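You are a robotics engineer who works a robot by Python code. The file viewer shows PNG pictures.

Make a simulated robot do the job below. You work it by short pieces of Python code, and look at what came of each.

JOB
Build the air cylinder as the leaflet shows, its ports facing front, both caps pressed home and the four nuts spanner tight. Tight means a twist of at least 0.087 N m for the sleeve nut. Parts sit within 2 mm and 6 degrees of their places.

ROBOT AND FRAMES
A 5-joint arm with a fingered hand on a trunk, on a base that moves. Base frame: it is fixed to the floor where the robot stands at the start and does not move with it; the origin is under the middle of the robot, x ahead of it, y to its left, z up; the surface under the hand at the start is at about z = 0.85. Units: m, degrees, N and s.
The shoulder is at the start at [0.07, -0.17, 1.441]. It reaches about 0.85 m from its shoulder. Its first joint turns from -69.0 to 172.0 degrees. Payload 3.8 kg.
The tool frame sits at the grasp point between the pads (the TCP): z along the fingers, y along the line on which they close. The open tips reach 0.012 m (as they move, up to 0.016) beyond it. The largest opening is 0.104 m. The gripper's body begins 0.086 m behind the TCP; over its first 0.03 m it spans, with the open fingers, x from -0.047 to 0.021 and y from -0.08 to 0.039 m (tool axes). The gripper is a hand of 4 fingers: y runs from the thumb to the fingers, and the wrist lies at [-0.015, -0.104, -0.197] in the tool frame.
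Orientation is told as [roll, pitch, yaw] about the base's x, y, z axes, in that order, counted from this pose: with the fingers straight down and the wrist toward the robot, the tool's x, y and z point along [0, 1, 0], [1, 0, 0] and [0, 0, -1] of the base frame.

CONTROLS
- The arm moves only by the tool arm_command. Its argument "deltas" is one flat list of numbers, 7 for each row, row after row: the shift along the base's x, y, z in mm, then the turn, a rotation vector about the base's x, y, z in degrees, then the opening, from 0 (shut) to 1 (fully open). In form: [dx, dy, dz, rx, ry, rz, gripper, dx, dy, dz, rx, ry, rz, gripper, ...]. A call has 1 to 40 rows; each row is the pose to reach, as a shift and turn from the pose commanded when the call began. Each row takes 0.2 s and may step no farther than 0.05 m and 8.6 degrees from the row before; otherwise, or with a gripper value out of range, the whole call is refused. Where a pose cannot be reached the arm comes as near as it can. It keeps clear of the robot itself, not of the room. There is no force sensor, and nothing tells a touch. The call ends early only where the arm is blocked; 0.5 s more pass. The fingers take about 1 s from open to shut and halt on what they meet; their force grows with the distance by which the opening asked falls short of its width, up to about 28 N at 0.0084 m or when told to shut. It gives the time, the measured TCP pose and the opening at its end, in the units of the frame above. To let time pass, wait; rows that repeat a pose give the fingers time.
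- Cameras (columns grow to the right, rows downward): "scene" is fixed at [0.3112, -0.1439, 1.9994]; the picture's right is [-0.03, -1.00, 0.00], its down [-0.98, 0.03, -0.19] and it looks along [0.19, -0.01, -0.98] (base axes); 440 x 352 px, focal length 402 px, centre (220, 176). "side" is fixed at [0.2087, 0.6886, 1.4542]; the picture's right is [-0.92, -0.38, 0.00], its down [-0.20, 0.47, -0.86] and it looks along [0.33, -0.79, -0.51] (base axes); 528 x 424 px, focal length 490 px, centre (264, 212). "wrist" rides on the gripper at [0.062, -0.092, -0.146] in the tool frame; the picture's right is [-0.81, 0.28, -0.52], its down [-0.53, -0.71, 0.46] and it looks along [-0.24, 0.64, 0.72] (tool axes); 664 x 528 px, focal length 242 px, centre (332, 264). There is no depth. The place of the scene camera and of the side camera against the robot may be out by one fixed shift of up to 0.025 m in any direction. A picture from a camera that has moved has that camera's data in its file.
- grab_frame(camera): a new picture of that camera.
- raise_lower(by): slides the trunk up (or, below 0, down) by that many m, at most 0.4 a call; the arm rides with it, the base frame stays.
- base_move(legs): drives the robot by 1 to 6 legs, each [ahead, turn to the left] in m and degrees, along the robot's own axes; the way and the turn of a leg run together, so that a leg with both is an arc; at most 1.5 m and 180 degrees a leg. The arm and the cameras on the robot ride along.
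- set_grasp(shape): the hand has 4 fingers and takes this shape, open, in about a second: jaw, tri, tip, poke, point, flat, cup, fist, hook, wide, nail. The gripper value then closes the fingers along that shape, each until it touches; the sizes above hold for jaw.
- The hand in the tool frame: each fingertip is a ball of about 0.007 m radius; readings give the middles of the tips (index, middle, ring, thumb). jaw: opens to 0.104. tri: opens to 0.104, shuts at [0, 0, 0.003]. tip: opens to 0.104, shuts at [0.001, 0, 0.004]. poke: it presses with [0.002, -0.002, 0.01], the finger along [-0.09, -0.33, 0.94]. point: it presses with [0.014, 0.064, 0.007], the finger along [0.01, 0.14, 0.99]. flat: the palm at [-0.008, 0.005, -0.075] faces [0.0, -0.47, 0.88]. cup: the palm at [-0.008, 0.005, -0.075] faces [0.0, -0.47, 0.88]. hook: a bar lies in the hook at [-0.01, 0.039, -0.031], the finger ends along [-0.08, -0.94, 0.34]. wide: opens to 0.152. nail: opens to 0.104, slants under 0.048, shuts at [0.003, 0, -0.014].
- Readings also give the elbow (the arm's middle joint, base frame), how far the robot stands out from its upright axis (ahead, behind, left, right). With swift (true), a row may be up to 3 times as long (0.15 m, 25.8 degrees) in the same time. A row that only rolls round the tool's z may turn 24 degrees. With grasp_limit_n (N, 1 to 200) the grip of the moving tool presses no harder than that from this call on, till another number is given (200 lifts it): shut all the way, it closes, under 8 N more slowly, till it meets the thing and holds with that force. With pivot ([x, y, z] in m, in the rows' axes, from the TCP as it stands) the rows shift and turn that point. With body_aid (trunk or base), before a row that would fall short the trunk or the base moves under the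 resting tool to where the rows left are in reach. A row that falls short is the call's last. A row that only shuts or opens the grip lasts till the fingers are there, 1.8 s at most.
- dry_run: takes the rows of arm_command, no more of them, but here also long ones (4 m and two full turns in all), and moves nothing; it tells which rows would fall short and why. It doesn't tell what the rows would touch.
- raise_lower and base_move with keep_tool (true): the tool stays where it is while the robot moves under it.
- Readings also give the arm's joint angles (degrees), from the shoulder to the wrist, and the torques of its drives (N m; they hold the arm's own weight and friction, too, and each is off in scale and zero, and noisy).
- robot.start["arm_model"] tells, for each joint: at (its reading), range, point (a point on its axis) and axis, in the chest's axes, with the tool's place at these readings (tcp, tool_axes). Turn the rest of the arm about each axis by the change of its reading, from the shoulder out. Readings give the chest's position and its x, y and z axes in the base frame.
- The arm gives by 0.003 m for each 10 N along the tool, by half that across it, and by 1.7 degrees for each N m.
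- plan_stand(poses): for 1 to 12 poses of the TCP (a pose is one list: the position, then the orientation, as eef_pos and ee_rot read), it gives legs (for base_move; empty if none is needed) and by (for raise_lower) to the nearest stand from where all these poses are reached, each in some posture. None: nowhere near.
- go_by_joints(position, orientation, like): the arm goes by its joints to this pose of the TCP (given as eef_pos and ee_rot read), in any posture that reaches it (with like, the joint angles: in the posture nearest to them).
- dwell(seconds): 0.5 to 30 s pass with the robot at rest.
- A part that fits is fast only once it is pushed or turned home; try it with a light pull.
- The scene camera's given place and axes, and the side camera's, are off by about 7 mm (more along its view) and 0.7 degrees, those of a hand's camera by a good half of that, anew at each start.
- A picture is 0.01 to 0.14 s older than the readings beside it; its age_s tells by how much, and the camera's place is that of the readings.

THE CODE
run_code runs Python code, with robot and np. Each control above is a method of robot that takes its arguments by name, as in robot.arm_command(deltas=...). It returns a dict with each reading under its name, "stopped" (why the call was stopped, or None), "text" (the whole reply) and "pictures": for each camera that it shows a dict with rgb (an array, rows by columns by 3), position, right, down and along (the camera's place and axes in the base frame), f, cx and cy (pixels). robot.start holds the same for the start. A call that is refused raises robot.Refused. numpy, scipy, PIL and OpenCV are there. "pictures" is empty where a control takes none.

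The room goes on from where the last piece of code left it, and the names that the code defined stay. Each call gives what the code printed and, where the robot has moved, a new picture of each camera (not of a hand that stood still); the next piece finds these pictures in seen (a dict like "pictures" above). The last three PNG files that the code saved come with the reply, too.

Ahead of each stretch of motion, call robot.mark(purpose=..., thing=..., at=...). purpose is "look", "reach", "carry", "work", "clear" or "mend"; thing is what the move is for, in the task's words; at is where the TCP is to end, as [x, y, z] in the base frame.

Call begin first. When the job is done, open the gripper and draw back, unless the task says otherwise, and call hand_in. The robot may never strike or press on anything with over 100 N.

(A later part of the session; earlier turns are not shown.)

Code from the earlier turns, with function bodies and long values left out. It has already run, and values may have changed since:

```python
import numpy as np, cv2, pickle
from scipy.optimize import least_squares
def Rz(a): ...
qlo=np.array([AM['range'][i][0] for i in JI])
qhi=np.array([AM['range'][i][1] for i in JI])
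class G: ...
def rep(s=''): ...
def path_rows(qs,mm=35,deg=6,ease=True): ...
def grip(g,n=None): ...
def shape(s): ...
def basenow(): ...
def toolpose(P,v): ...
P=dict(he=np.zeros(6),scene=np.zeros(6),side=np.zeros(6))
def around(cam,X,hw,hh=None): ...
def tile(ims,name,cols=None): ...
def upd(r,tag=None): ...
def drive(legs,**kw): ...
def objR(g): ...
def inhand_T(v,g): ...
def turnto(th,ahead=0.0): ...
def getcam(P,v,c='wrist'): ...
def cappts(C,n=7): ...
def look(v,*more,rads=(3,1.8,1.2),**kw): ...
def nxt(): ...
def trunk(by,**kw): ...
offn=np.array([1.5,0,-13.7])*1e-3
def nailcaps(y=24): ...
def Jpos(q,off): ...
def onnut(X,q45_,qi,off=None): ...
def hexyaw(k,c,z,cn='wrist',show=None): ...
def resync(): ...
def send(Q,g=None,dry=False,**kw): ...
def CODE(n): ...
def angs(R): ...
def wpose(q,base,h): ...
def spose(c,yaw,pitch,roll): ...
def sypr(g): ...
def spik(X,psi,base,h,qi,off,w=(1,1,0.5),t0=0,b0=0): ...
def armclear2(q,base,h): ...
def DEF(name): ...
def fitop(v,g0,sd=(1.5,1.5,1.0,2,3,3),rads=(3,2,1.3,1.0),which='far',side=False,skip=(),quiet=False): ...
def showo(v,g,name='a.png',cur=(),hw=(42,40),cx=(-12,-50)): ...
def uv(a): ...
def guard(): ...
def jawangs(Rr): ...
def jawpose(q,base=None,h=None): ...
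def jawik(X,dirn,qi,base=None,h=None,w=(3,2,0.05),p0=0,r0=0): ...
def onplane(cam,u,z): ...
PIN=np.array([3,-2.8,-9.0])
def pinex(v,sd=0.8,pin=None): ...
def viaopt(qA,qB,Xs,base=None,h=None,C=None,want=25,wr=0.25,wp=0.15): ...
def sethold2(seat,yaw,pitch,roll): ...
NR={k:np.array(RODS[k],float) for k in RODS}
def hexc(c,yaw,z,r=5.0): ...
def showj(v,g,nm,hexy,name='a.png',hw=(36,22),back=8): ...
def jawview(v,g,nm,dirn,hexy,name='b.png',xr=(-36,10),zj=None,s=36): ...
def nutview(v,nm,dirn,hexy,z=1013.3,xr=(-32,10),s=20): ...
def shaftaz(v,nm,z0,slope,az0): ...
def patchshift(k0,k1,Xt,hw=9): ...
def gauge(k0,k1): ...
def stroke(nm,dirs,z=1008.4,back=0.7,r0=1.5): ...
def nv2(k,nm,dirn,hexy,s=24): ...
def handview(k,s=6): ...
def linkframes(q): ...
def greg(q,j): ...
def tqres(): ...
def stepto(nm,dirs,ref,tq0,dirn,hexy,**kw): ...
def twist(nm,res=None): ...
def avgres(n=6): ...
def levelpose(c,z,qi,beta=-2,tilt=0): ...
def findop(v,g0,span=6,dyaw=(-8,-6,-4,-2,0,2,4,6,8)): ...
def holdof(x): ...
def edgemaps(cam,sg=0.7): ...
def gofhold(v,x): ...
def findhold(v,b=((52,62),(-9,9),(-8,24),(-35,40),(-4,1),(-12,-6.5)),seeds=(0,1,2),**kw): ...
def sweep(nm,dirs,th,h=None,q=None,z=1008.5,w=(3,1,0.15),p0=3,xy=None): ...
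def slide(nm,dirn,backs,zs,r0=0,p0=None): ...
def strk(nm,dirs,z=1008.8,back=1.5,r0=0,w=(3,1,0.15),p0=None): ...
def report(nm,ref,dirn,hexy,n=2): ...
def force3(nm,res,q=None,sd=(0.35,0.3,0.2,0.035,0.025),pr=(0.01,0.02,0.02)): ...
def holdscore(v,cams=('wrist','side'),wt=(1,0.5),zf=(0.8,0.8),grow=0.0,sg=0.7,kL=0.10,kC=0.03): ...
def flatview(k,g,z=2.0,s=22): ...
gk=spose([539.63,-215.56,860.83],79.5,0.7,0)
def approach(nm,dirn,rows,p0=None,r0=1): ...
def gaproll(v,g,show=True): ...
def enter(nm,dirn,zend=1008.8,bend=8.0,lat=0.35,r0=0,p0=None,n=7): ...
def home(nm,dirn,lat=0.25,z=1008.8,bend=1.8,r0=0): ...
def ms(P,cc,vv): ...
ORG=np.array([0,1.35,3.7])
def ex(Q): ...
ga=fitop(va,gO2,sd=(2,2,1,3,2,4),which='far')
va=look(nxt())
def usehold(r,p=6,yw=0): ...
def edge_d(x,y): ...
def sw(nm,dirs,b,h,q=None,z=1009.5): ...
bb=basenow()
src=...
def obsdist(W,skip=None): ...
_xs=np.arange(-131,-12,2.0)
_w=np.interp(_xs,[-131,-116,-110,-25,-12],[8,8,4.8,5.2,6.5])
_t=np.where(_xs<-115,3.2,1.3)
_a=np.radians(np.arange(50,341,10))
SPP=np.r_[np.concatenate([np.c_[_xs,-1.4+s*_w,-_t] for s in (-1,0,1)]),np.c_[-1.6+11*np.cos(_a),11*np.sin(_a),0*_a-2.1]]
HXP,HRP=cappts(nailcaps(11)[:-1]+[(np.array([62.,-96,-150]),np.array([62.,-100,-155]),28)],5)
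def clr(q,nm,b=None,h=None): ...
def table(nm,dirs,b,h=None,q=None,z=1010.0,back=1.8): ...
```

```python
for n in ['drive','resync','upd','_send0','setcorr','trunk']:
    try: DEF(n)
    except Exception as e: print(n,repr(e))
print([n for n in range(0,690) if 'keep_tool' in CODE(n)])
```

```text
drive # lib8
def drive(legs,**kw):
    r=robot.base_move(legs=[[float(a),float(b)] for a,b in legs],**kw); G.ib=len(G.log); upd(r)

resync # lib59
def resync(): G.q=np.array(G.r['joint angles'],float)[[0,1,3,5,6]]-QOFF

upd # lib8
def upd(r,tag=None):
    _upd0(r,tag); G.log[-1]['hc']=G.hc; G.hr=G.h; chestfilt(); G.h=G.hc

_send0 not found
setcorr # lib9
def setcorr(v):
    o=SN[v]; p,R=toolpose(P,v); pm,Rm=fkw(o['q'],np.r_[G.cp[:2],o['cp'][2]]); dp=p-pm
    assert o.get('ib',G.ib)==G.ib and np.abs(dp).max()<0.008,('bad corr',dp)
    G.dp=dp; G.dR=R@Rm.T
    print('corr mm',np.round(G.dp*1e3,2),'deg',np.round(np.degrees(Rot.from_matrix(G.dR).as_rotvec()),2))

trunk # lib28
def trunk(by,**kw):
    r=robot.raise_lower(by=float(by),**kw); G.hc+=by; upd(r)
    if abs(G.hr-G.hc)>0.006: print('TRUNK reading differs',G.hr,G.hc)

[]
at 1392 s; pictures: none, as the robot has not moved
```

```python
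G.dp=np.array([-0.7,-0.4,2.0])*1e-3; p,R=wpose(G.q,bb,G.h); X0=p+R@ORG; Q=[G.q.copy()]; q=G.q
for X,ps in ((X0+[0,0,5],-17),(X0+[0,3,18],-17),([552,-298,905],-17),([554,-280,922],-17),([555,-268,928],-17)):
    q,a,e=spik(np.array(X,float),ps,bb,G.h,q,ORG,w=(1,1,0.5),b0=0); Q.append(q)
robot.mark(purpose='reach',thing='spanner',at=list(wpose(q,bb,G.h)[0]*1e-3))
send(np.array(Q),[0.18,0.18,0.22,0.4,0.6,0.7],grasp_limit_n=5); shape('nail'); v=look(nxt()); rep()
c=getcam(P,v); gT=fitop(v,spose([580,-192,860.2],75,1,0),sd=(4,4,0.2,4,0.3,0.3),rads=(5,3,2,1.3,1.0),which='far'); vT=v
drive([[0,41-basenow()[2]]],keep_tool=True); print(G.r['stopped'],G.r['text'][:200]); resync(); G.dp=np.zeros(3); G.dR=np.eye(3); rep(); print(G.q,basenow(),G.h,G.hr)
P['so']=np.zeros(3); showo(vT,gT,hw=(50,35),cx=(-25,-50))
```

```text
n 113 med|r| 0.13
s404 [ 0.4  -0.48 -0.21 -0.02 -0.12  0.02] +- [0.13 0.07 0.16 0.04 0.05 0.04]
corr mm [-1.01 -0.66  2.45] deg [-0.16 -0.17  0.36]
 t1394.5 p [ 0.5533 -0.2671  0.9313] rpy [  1.1   0.2 -17.2] w0.1007 h1.4825 base [ 0.0349 -0.0256  5.2   ] | meas-model mm [-1.1  0.2  1.6] deg [-0.2 -0.1  0.3]
n 33 med|r| 0.28
seat [ 578.53 -188.25  860.2 ] ypr [74.2  1.  -0. ] +- [0.18 0.24 0.2  0.36 0.3  0.3 ]
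  in hand [82.03  0.66 73.69] yaw -1.3 pitch 2.2 roll 0.1
None time: 1395.8
eef_pos: [0.5551, -0.2675, 0.9318]
ee_rot: [0.9, 0.1, -17.4]
width: 0.0997
shape: nail
fingertips: [[-0.0001, 0.0534, 0.0038], [-0.0087, -0.0042, -0.0469], [-0.0248, -0.0075, -0.057], [0.
 t1395.8 p [ 0.5551 -0.2675  0.9318] rpy [  0.9   0.1 -17.4] w0.0997 h1.4825 base [ 0.0314 -0.0264  7.4   ] | meas-model mm [ 0.9 -1.   3.2] deg [-0.1  0.3  0.1]
[  0.37  16.7   88.76 -55.45  30.2 ] [ 0.0314 -0.0273  7.3652] 1.4825000000000002 1.487
at 1396 s; pictures: scene, wrist, side, a.png
```

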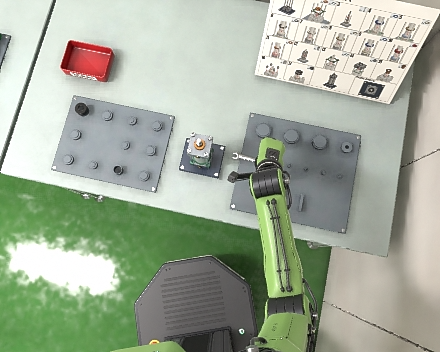

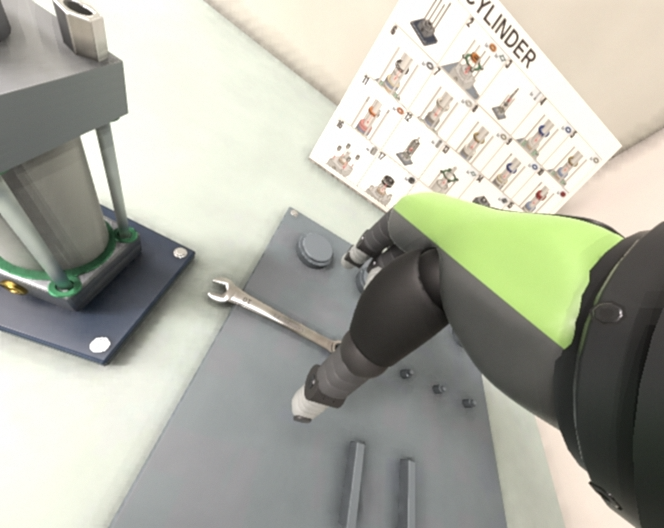

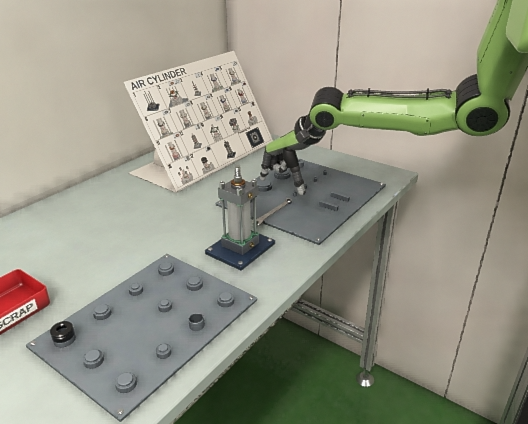

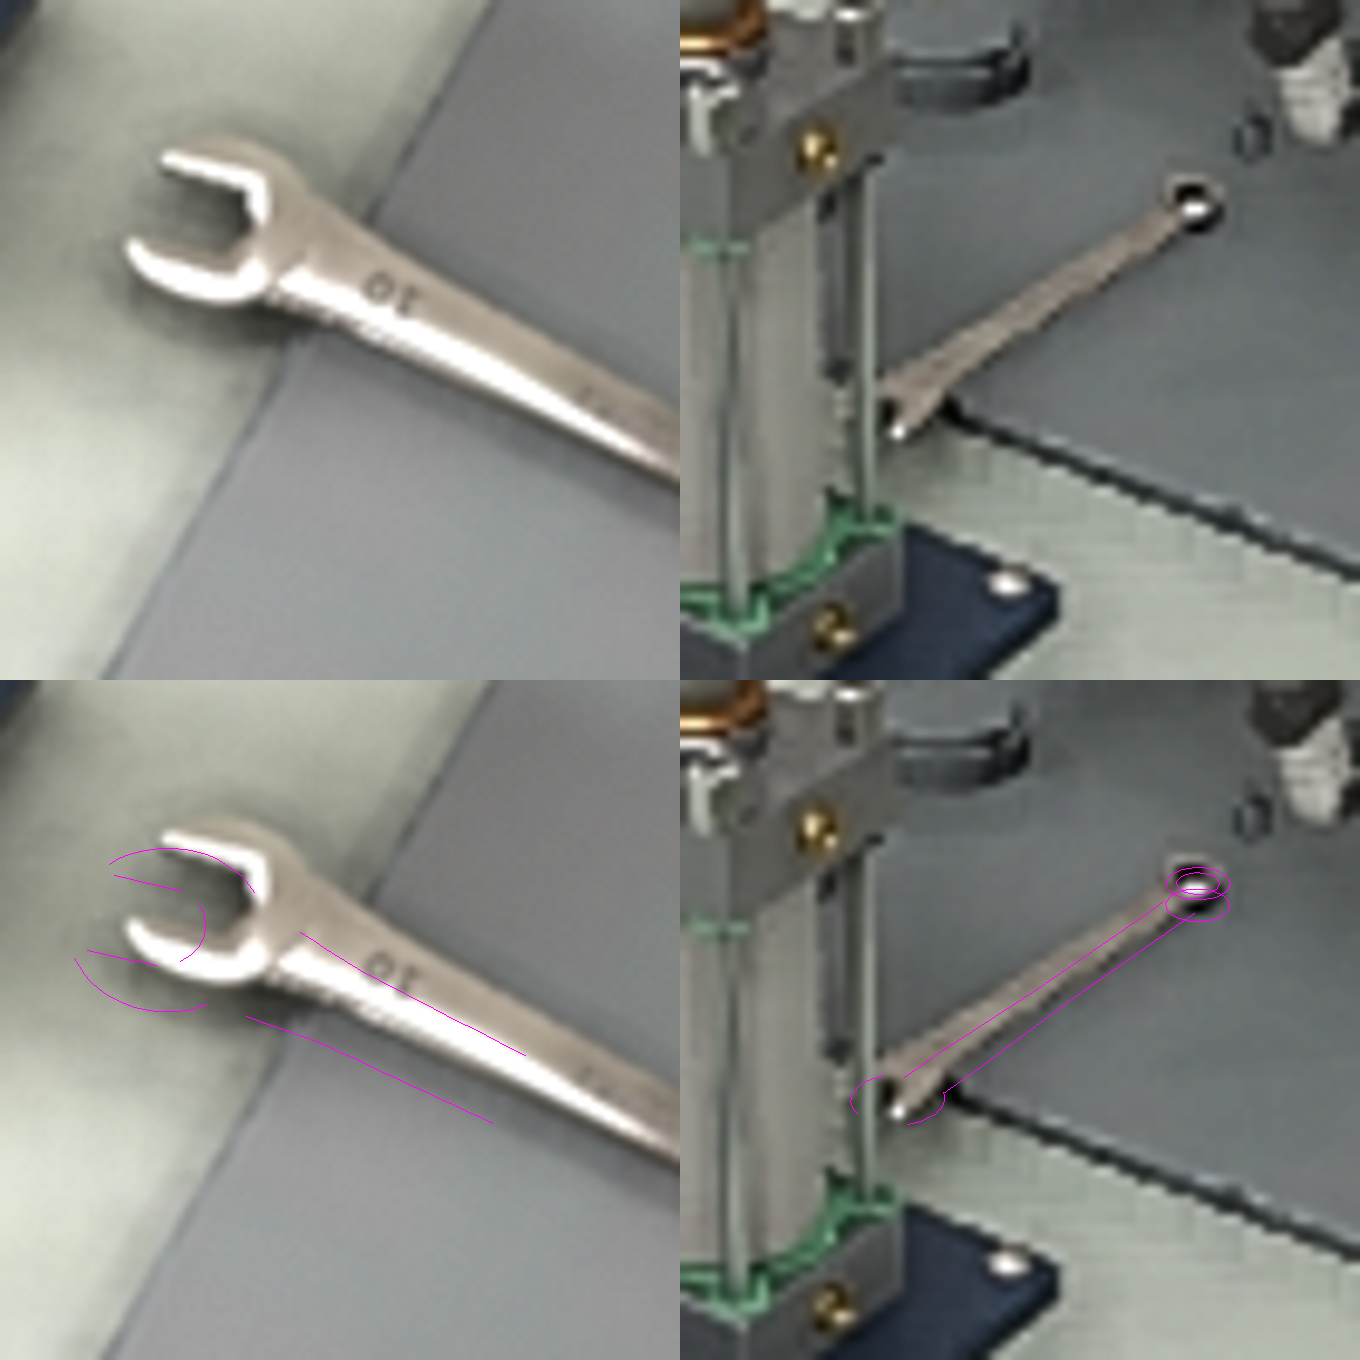

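```python
c=getcam(P,vT); b=around(c,(spose([578.53,-188.25,860.2],74.2,1,0)[:3]-25*np.r_[uv(74.2),0])*1e-3,50); s=340/50
Xs=onplane(c,(b[0]+205/s,b[1]+218/s),861.5); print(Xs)
gT=fitop(vT,spose([Xs[0],Xs[1],860.2],73,1,0),sd=(3,3,0.2,4,0.3,0.3),rads=(3,2,1.3,1.0),which='far'); showo(vT,gT,hw=(50,35),cx=(-25,-50))
DEF('armclear2')
b0=basenow(); b41=np.r_[b0[:2],41.5]; Xp=gT[:3]+objR(gT)@[-59.3,-1.4,0]; ps=sypr(gT)[0]-90
for z in (866,930):
    qA,a,e=spik(np.r_[Xp[0]-(z>900)*8,Xp[1]-(z>900)*15,z],ps-2,b41,G.h,np.array([-24,38,77,-42,82.]),offn*1e3,w=(1,1,0.4),b0=-2); print(qA.round(),a.round(1),e,armclear2(qA,b41,G.h))
print([(th,armclear2(qA,np.r_[b0[:2],th],G.h),wpose(qA,np.r_[b0[:2],th],G.h)[0].round()) for th in (7.4,15,25,35)])
Q=path_rows([qA],mm=35,deg=6); print(len(Q),[int(wpose(q,b0,G.h)[0][2]) for q in Q],min(armclear2(q,b0,G.h)[0] for q in Q))
```

```text
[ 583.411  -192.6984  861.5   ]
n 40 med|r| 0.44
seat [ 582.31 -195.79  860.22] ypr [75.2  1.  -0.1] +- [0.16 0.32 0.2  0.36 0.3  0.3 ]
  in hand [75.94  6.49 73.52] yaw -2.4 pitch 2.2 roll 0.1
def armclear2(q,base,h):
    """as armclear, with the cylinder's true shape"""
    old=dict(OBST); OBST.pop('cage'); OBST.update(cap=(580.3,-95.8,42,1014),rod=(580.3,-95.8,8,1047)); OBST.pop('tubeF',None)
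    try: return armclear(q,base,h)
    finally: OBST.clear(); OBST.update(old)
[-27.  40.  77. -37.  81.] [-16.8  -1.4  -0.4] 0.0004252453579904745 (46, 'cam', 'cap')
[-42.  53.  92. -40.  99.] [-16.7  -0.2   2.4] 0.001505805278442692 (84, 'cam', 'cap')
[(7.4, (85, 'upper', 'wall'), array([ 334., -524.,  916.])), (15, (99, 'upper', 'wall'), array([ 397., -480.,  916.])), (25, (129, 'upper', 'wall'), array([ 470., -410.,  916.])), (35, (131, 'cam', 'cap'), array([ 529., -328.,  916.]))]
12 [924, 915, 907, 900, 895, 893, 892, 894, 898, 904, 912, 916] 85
at 1396 s; pictures: a.png
```

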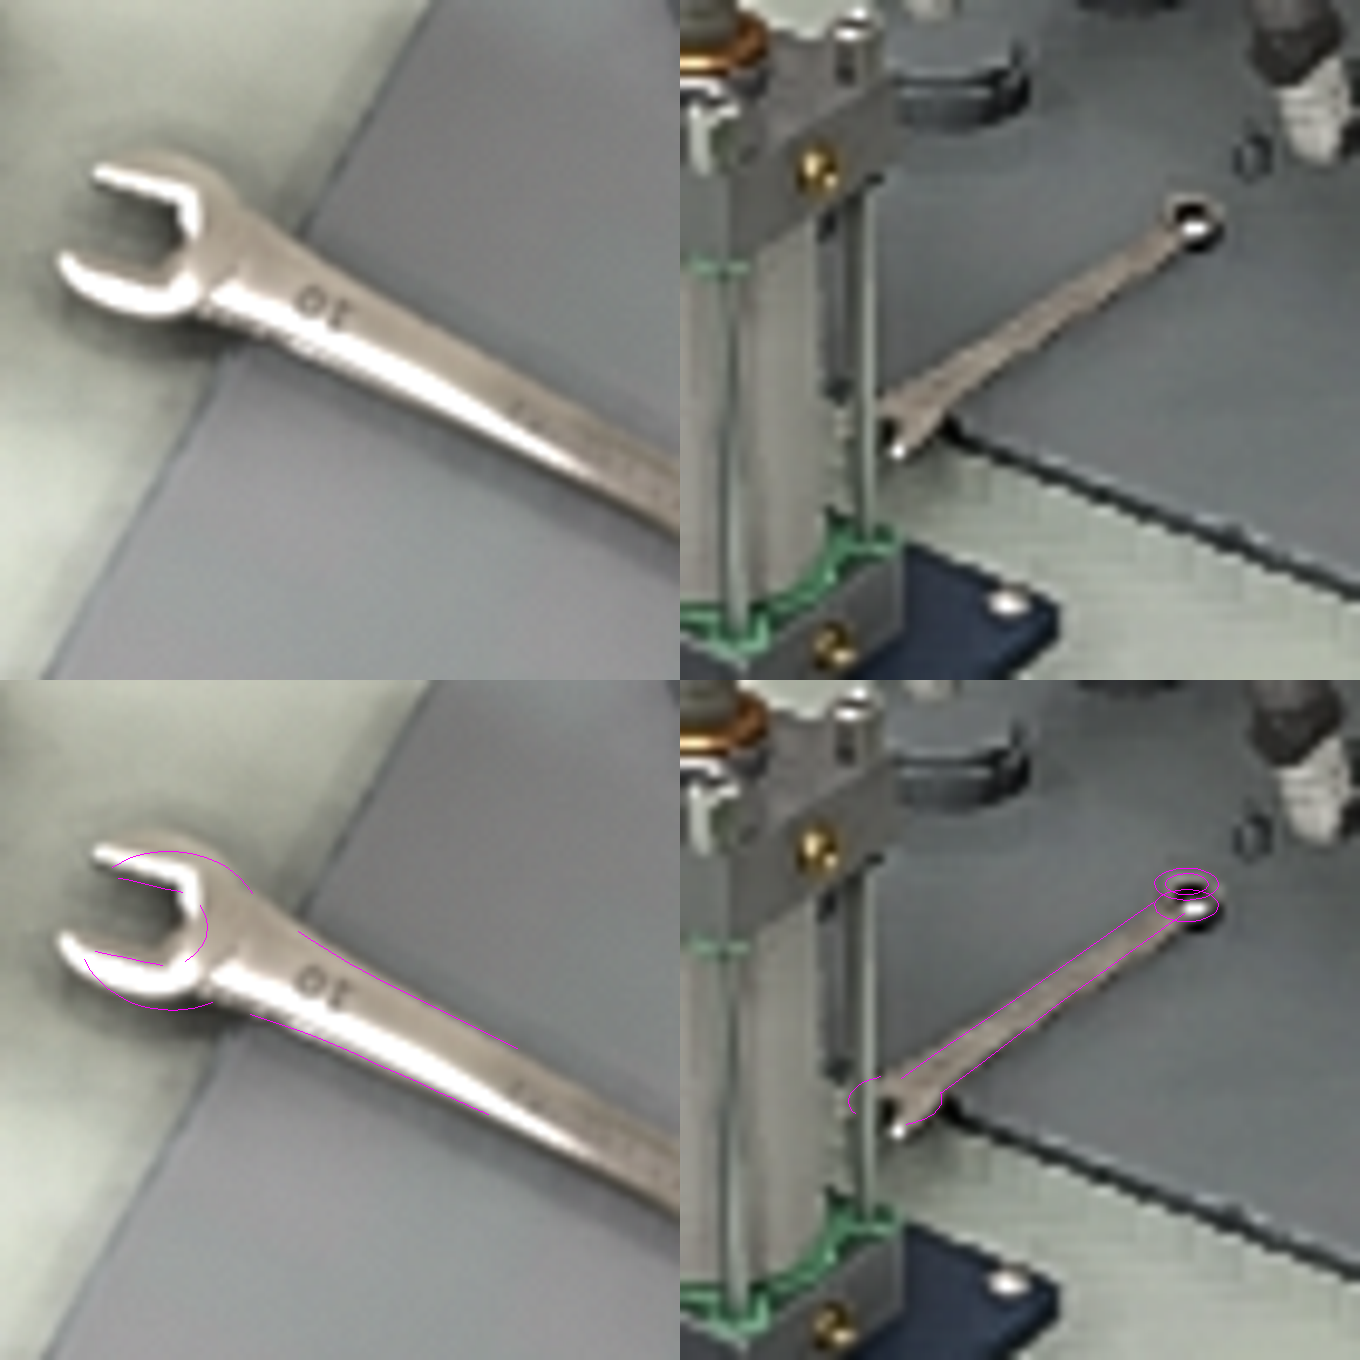

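```python
Xp=np.array([566.3,-249.5,860]); qA,a,e=spik(np.r_[Xp[0]-5,Xp[1]-12,915],-19,b41,G.h,qA,offn*1e3,w=(1,1,0.4),b0=-2)
qm=0.5*(G.q+qA); pm,Rm=wpose(qm,b0,G.h); qm=onnut(np.r_[pm[:2],922],qm[3:],qm,off=np.zeros(3))
Q=path_rows([qm,qA],mm=38,deg=6.5); print(len(Q),[int(wpose(q,b0,G.h)[0][2]) for q in Q],min(armclear2(q,b0,G.h)[0] for q in Q))
robot.mark(purpose='reach',thing='spanner',at=list(wpose(qA,b41,G.h)[0]*1e-3))
send(Q,list(np.interp(np.arange(len(Q)),[0,6],[0.8,0.25]))); turnto(41.5); rep(); print(basenow(),G.q.round())
v=look(nxt(),rads=(8,5,3,1.8,1.2))
gT=fitop(v,spose([583.8,-193,860.2],72.5,1,0),sd=(2,2,0.2,3,0.3,0.3),rads=(3,2,1.3,1.0),which='far'); showo(v,gT,hw=(50,35),cx=(-25,-50))
```

```text
11 [928, 927, 927, 926, 924, 922, 917, 912, 906, 902, 901] 98
 t1400.7 p [ 0.5619 -0.2629  0.9046] rpy [  1.2   0.3 -18.5] w0.0260 h1.4825 base [ 0.0323 -0.0255 41.6   ] | meas-model mm [ 0.1 -0.1  3.3] deg [-0.   0.1  0.4]
[ 0.0318 -0.0287 41.6273] [-37.  48.  90. -43.  95.]
n 97 med|r| 0.17
s405 [-0.17  0.27  0.08 -0.06 -0.12  0.01] +- [0.14 0.05 0.17 0.04 0.05 0.04]
corr mm [-0.59  0.92  3.59] deg [-0.05 -0.02  0.37]
n 43 med|r| 0.21
seat [ 584.4  -193.05  860.23] ypr [73.4  1.  -0.1] +- [0.14 0.18 0.2  0.31 0.3  0.29]
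  in hand [71.69  0.3  46.19] yaw -1.9 pitch 2.2 roll 0.2
at 1401 s; pictures: scene, wrist, side, a.png
```

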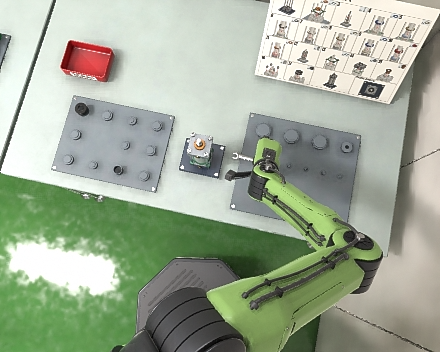

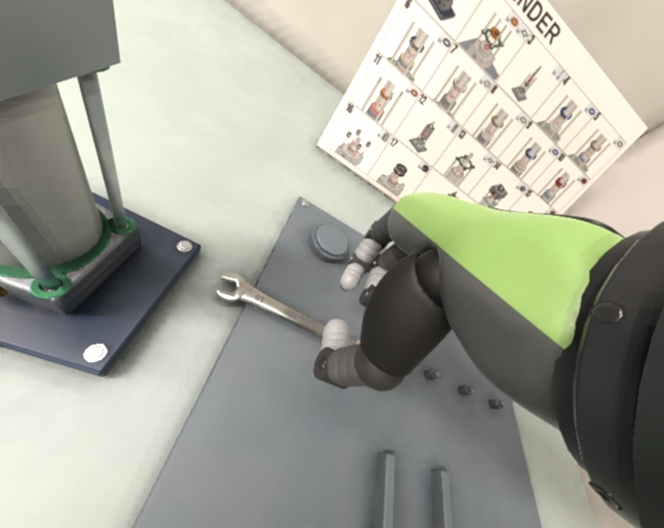

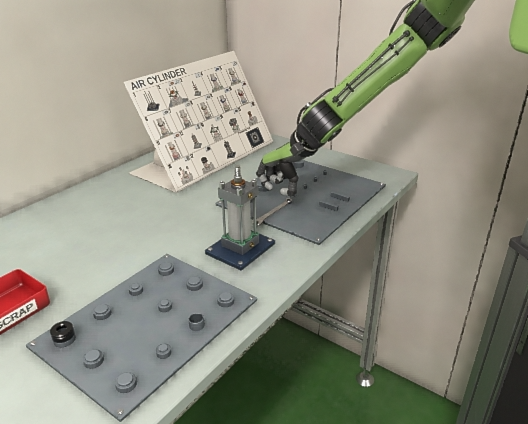

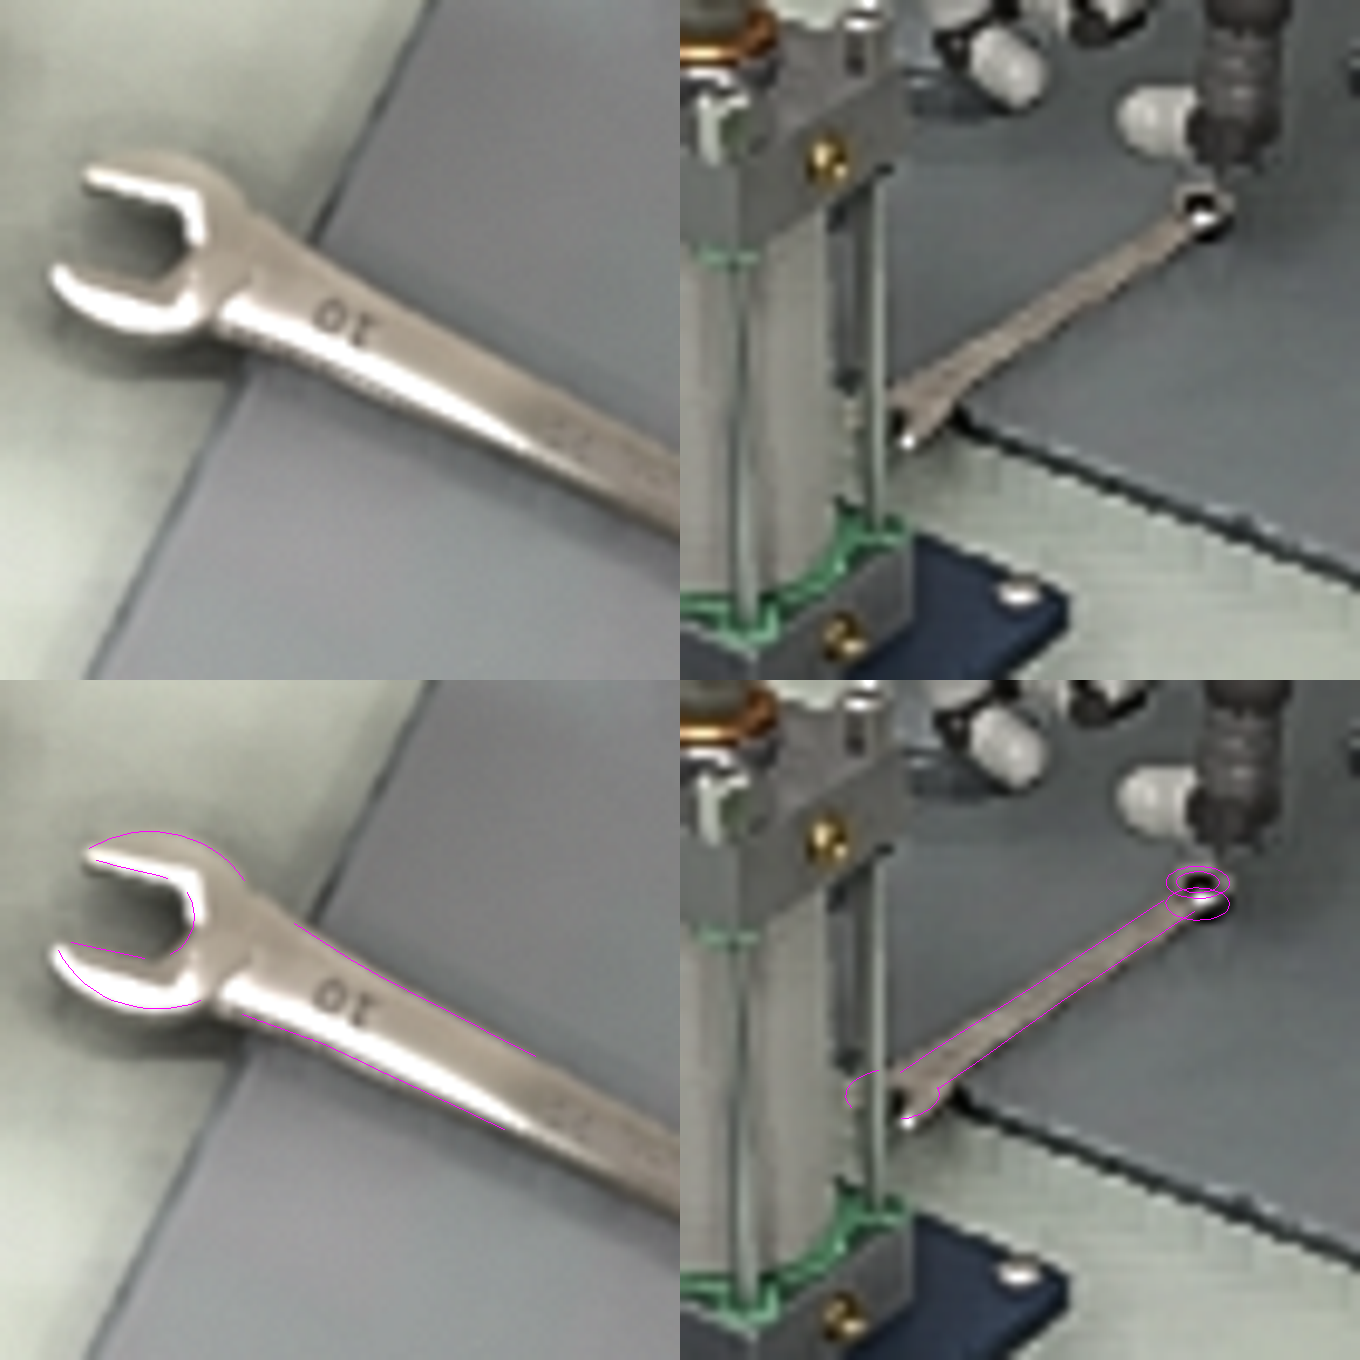

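```python
def godownnail(gT,s_=59.3,z=865.6,beta=-1.5,n=7):
    bb=basenow(); Xp=gT[:3]+objR(gT)@[-s_,-1.4,0]; ps=sypr(gT)[0]-90; p,R=wpose(G.q,bb,G.h); X0=p+R@offn*1e3; a0=angs(R); Q=[];q=G.q
    for t in np.interp(np.linspace(0,1,n+1)[1:],[0,0.15,0.6,0.85,1],[0,0.1,0.75,0.97,1]):
        s=min(1,t/0.7); q,a,e=spik(np.r_[X0[:2]+s*(Xp[:2]-X0[:2]),X0[2]+t*(z-X0[2])],a0[0]+s*(ps-a0[0]),bb,G.h,q,offn*1e3,w=(1,1,0.4),b0=a0[1]+s*(beta-a0[1])); Q.append(q)
    print('end',a.round(1),q.round()); return np.array(Q),Xp,ps
bb=basenow(); Q,Xp,ps=godownnail(gT)
robot.mark(purpose='reach',thing='spanner',at=[Xp[0]*1e-3,Xp[1]*1e-3,0.852])
send(Q,0.22,grasp_limit_n=5); v=look(nxt()); rep()
p,R=toolpose(P,v); T=np.array(G.r['fingertips']); print(((p+T[[0,3]]@R.T)*1e3).round(1),T[[0,3]]*1e3,angs(R),tqres().round(2),((p+R@offn)*1e3).round(1),Xp)
g=fitop(v,gT,sd=(2,2,0.1,3,0.2,0.2),which='far'); P['so']=np.zeros(3); showo(v,g,hw=(65,35),cx=(-30,-50))
```

```text
end [-16.6  -1.6   0.1] [-26.  39.  76. -37.  81.]
n 59 med|r| 0.16
s406 [ 0.28 -0.16  0.35 -0.07  0.03 -0.05] +- [0.12 0.06 0.22 0.07 0.09 0.04]
corr mm [-0.32  1.05  3.81] deg [-0.25  0.13  0.27]
 t1403.1 p [ 0.5682 -0.251   0.8517] rpy [ -0.1   1.7 -16.7] w0.0244 h1.4825 base [ 0.0323 -0.0254 41.6   ] | meas-model mm [-0.5  1.   3.4] deg [-0.2  0.1  0.3]
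[[ 586.7 -254.4  865.2]
 [ 550.5 -244.4  867.5]] [[  1.9  18.2 -13.6]
 [  1.1 -19.4 -14.8]] [-16.7245  -1.6801  -0.1854] [ 0.3  -0.42  0.1  -0.07  0.05] [ 569.2 -249.6  865.8] [ 568.8047 -250.273   861.2558]
n 41 med|r| 0.21
seat [ 584.34 -192.88  860.24] ypr [73.9  1.  -0.2] +- [0.11 0.18 0.1  0.29 0.2  0.2 ]
  in hand [60.15 -1.63 -8.26] yaw -0.6 pitch 0.8 roll 1.8
at 1403 s; pictures: scene, wrist, side, a.png
```

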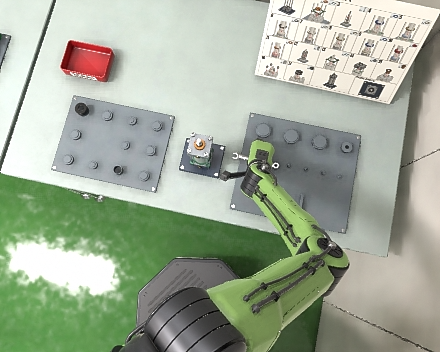

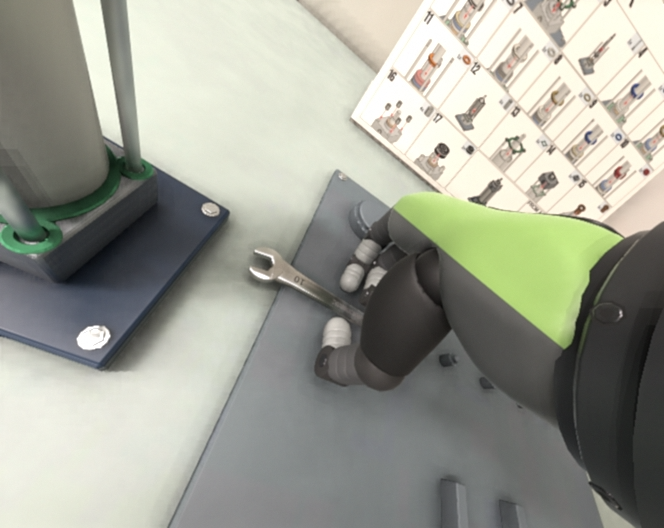

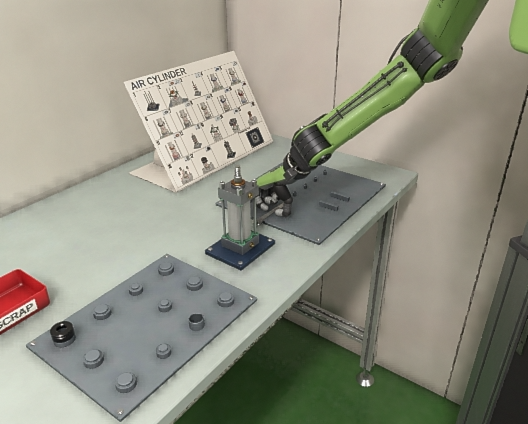

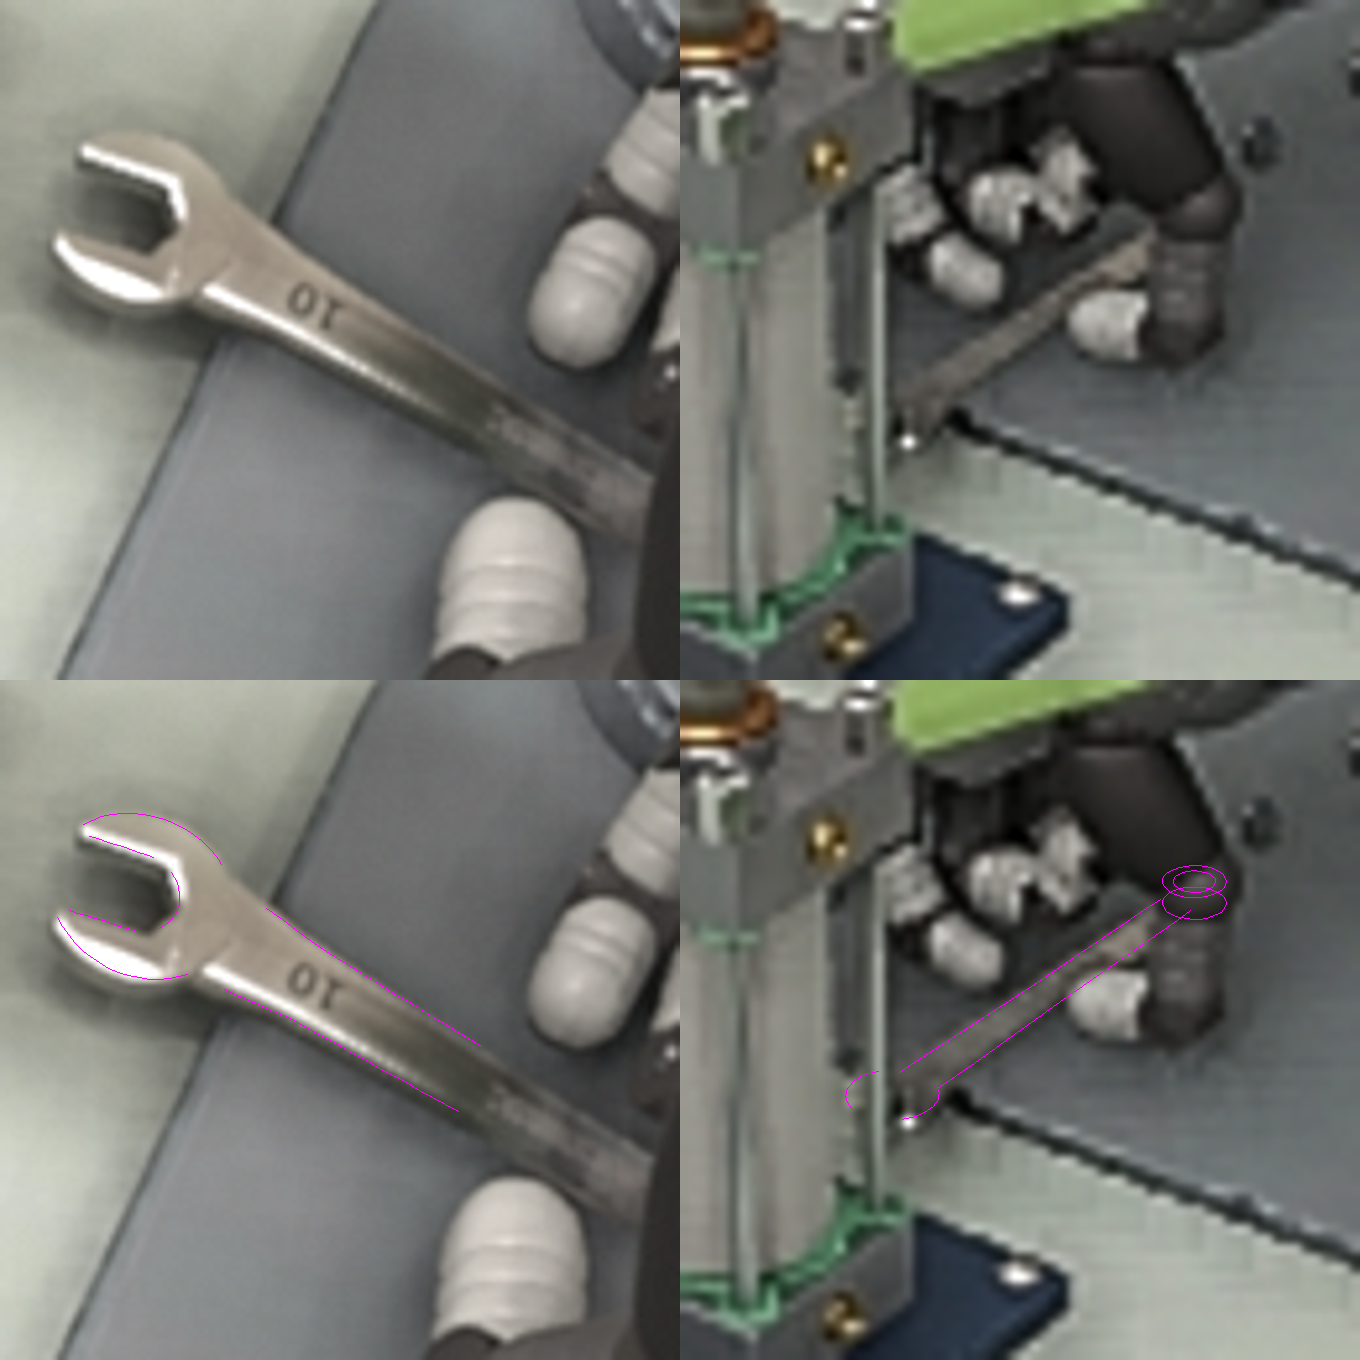

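```python
def fz(r,r0):
    J=Jpos(G.q,PIN*1e-3)[:,2]/np.array([0.4,0.3,0.2,0.05,0.04]); return float(J@((r-r0)/np.array([0.4,0.3,0.2,0.05,0.04]))/(J@J))
def nailpick(g,ps):
    global v,va,ga
    r0=tqres(); trunk(-0.0012); f=fz(tqres(),r0); print('down force',round(-f,1))
    if -f<1.2: trunk(-0.0008); print('down force',round(-fz(tqres(),r0),1))
    grip(0,5); va=look(nxt()); p,R=toolpose(P,va); T=np.array(G.r['fingertips']); print(G.w,((p+T[[0,3]]@R.T)*1e3).round(1).tolist(),(T[[0,3]]*1e3).tolist())
    ga=fitop(va,g,sd=(2,2,0.5,3,1,5),which='far'); G.ho,G.hR=inhand_T(va,ga); X0=(p+R@offn)*1e3
    robot.mark(purpose='carry',thing='spanner',at=[X0[0]*1e-3,X0[1]*1e-3,0.878]); Q=[];q=G.q
    for z in (870,877,885,891):
        q,a,e=spik(np.r_[X0[:2],z],ps,basenow(),G.h,q,offn*1e3,w=(1,1,0.4),b0=-1.5); Q.append(q)
    send(np.array(Q),0); upd(robot.dwell(seconds=2)); v=look(nxt()); print(G.w,(np.array(G.r['fingertips'])[[0,3]]*1e3).tolist())
nailpick(g,ps)
x=findhold(v,b=((54,60),(-8,8),(-2,20),(-15,32),(-4,0),(-11,-7.5)),seeds=(0,),zf=(0.9,0.5),wt=(1,0.3),grow=0.2); g=gofhold(v,x)
tile([flatview('s373',gk,s=15),flatview(v,g,s=15)],'b.png',cols=2); showo(v,g,hw=(50,35),cx=(-25,-50))
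```

```text
TRUNK reading differs 1.4873 1.4813
down force 2.0
n 59 med|r| 0.17
s407 [ 0.35  0.09  0.41 -0.07  0.03 -0.02] +- [0.12 0.06 0.22 0.07 0.08 0.04]
corr mm [0.07 0.89 4.77] deg [-0.24  0.12  0.3 ]
0.006 [[578.9, -249.5, 866.2], [557.0, -243.9, 868.2]] [[4.1000000000000005, 9.0, -14.6], [3.2, -13.6, -15.9]]
n 42 med|r| 0.23
seat [ 584.22 -192.57  860.61] ypr [ 75.1  -3.9 -18.4] +- [0.34 0.19 0.48 0.49 0.98 2.26]
  in hand [60.18 -2.07 -8.84] yaw -1.9 pitch -4.0 roll 20.0
n 78 med|r| 0.23
s408 [-1.09  0.06 -0.06 -0.02 -0.17  0.09] +- [0.12 0.06 0.19 0.04 0.05 0.04]
corr mm [-0.22  0.64  2.92] deg [-0.04  0.03  0.15]
0.005 [[3.9, 8.1, -13.700000000000001], [3.2, -13.6, -15.9]]
score 1.382 [56.6  3.2  4.8  2.6 -2.5 -7.6] seat [59.4 -0.7 -2.7]
at 1409 s; pictures: scene, wrist, side, b.png, a.png
```

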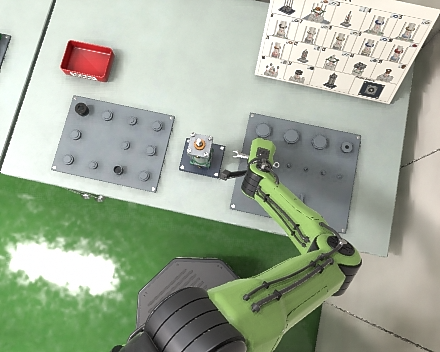

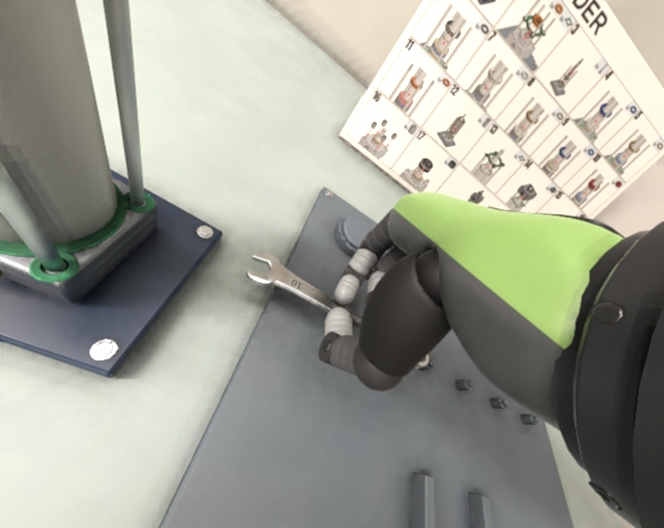

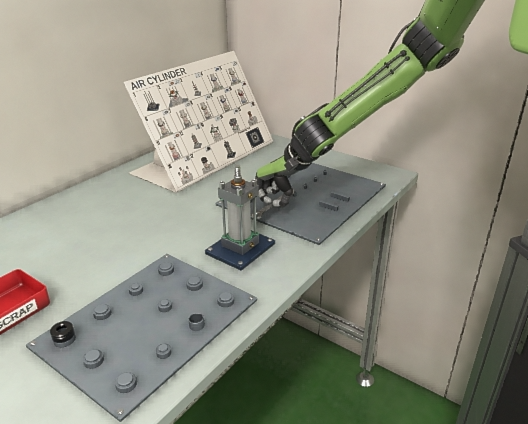

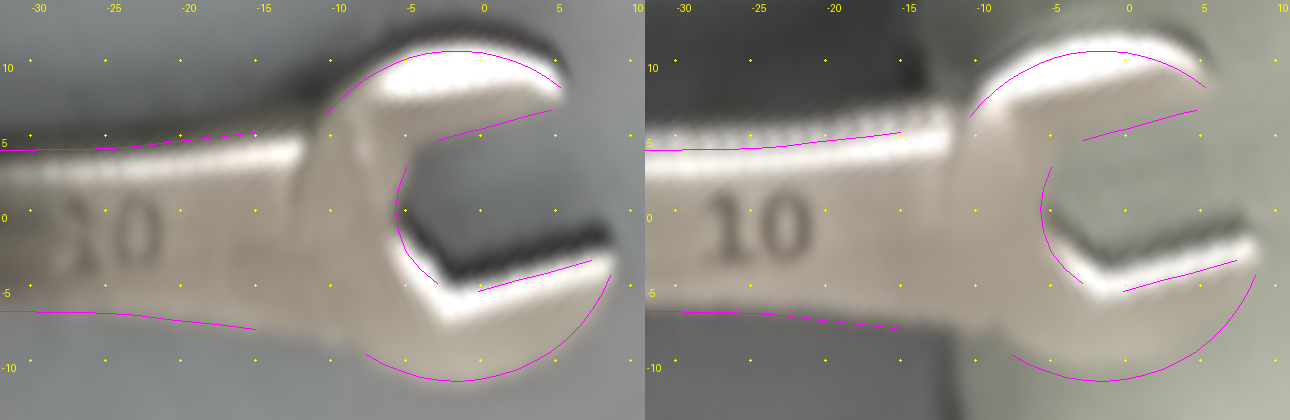

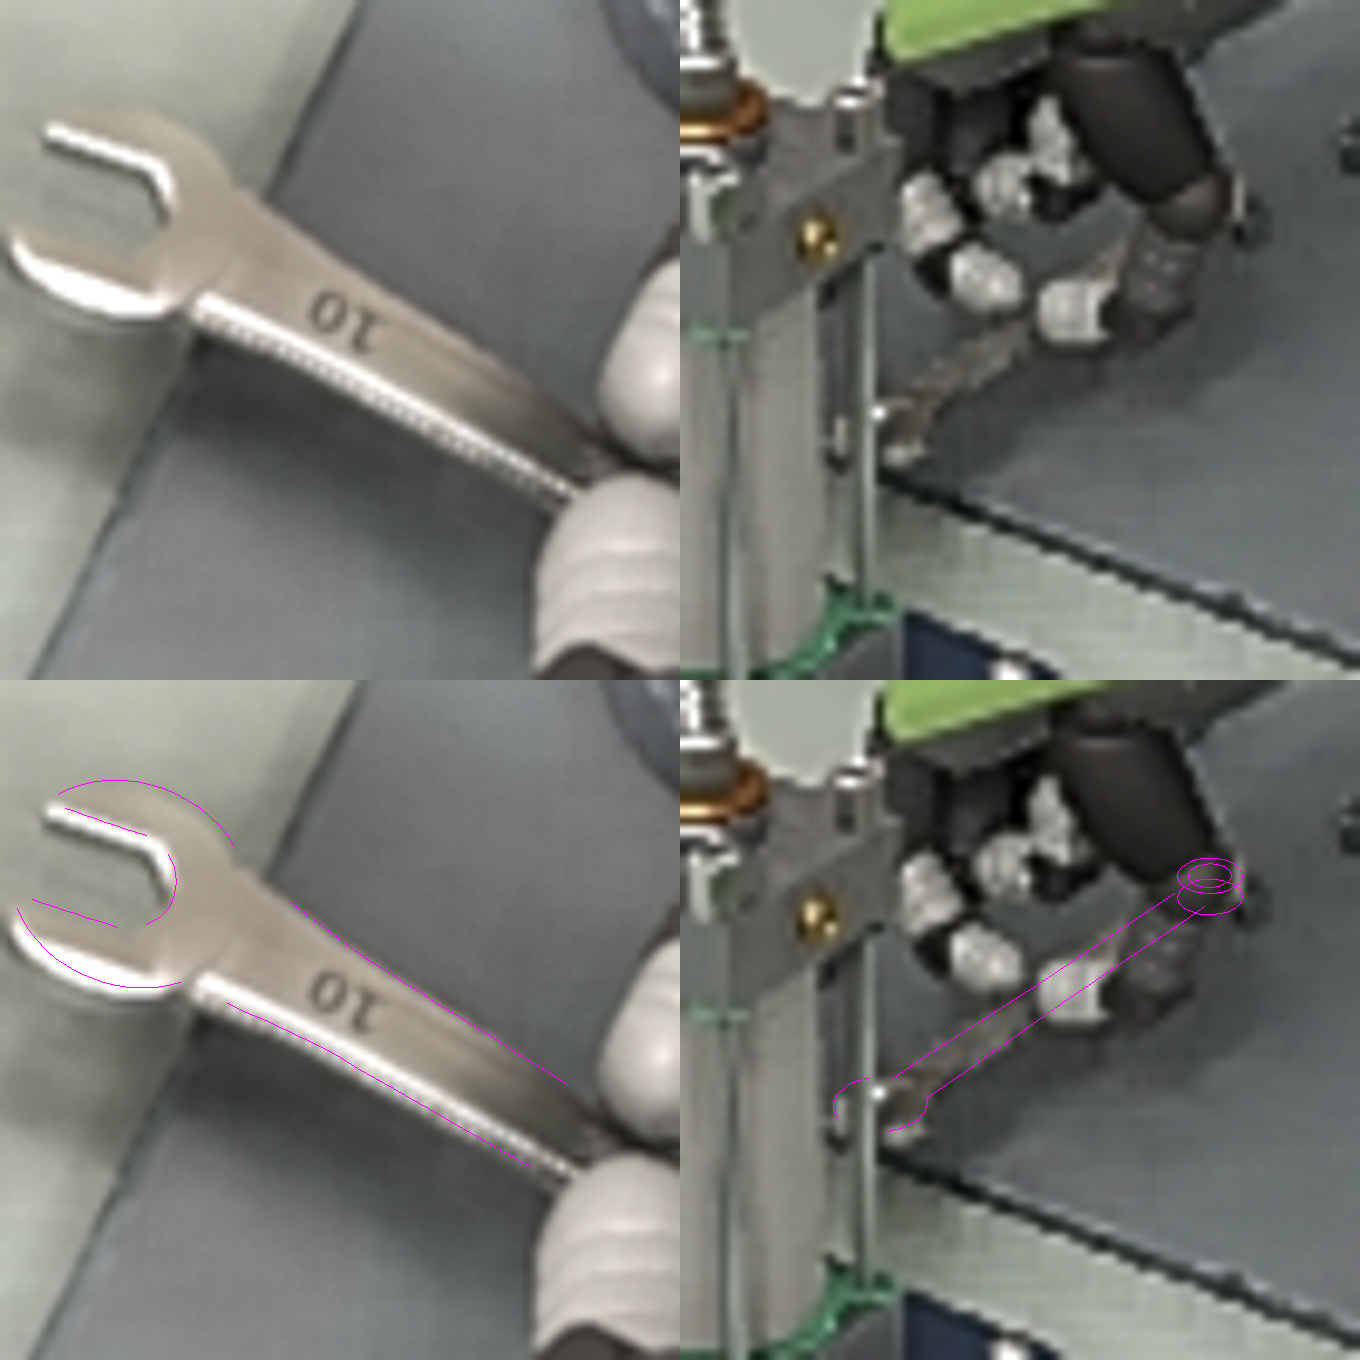

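```python
ho,hR=holdof([56.7,2.3,4.6,1.5,-2.7,-8.2]); G.ho=ho*1e-3; G.hR=hR; print(ho)
def nutpose(nm,dirn,su,sn,z,dl,q,r0=0,p0=None,w=(3,2,0.02)):
    q,a,e=jawik(np.r_[NR[nm]+su*uv(dirn)+sn*uv(dirn+90),z],dirn+dl,q,r0=r0,p0=jawpose(q)[1][1] if p0 is None else p0,w=w); assert e<0.3; return q,a
qPre,a=nutpose('RR',116,-16,2.9,1010.8,-16,np.array([-25,52,112,-70,70.])); print(qPre.round(),a.round(1),clr(qPre,None))
W=viaopt(G.q,qPre,[(586,-192,905),(592,-186,950),(598,-174,992),(601,-156,1013)],wr=0.5,wp=0.2)
Q=path_rows(W,mm=17,deg=4.0); print(len(Q),[tuple(int(x) for x in clr(q,None)) for q in Q],min(armclear2(q,bb,G.h)[0] for q in Q))
for q in Q[::2]: c,a=jawpose(q); print(c.round(),a.round())
assert min(clr(q,None)[1] for q in Q)>10 and min(armclear2(q,bb,G.h)[0] for q in Q)>20
robot.mark(purpose='carry',thing='spanner',at=list(wpose(qPre,bb,G.h)[0]*1e-3))
send(Q,0); v=look(nxt(),rads=(5,3,1.8,1.2)); print(np.array(G.r['fingertips'])[[0,3]]*1e3,G.w,tqres().round(2),hexyaw(v,NR['RR'],1013.6))
x=findhold(v,b=((55,58.5),(-4,6),(0,12),(-8,16),(-3.3,-1.8),(-9.5,-7.8)),seeds=(0,),zf=(0.9,0.5),wt=(1,0.5),grow=0.2); g=gofhold(v,x); print(g[:3].round(1),jawangs(objR(g)).round(1))
tile([flatview('s377',gofhold('s377',[56.7,2.45,3.5,-2.1,-2.4,-7.85]),s=15),flatview(v,g,s=15)],'b.png',cols=2); showj(v,g,'RR',26,hw=(28,20))
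```

```text
[59.5251 -1.8304 -3.6161]
[-28.  54. 113. -78.  67.] [100.  27.  -0.] (np.float64(5.795818029778618), np.float64(58.04422591271509))
13 [(56, 43), (56, 43), (55, 45), (53, 50), (51, 56), (47, 63), (43, 68), (40, 72), (35, 79), (24, 78), (19, 73), (10, 64), (5, 58)] 44
[ 584. -193.  884.] [86.  6.  1.]
[ 586. -192.  909.] [88. 11.  0.]
[ 590. -189.  937.] [90. 15. -0.]
[ 597. -181.  965.] [92. 18. -2.]
[ 598. -173.  991.] [95. 22. -2.]
[ 602. -155. 1012.] [98. 26. -2.]
[ 601. -139. 1011.] [100.  27.  -0.]
n 163 med|r| 0.14
s409 [ 0.24 -0.33  0.43 -0.15 -0.06 -0.11] +- [0.17 0.07 0.12 0.02 0.05 0.03]
corr mm [-0.29  0.19  3.33] deg [-0.12  0.35  0.15]
[[  3.9   8.1 -13.7]
 [  3.2 -13.6 -15.9]] 0.005 [ 0.99  0.04 -0.2  -0.09 -0.05] (np.float64(-12.0), np.float64(-0.9), np.float64(-0.6), 296)
score 1.566 [57.5  5.5 11.  16.  -2.5 -7.9] seat [59.2  1.5  3.4]
[ 604.6 -142.2 1005. ] [104.7  37.8 -11. ]
at 1412 s; pictures: scene, wrist, side, b.png, a.png
```

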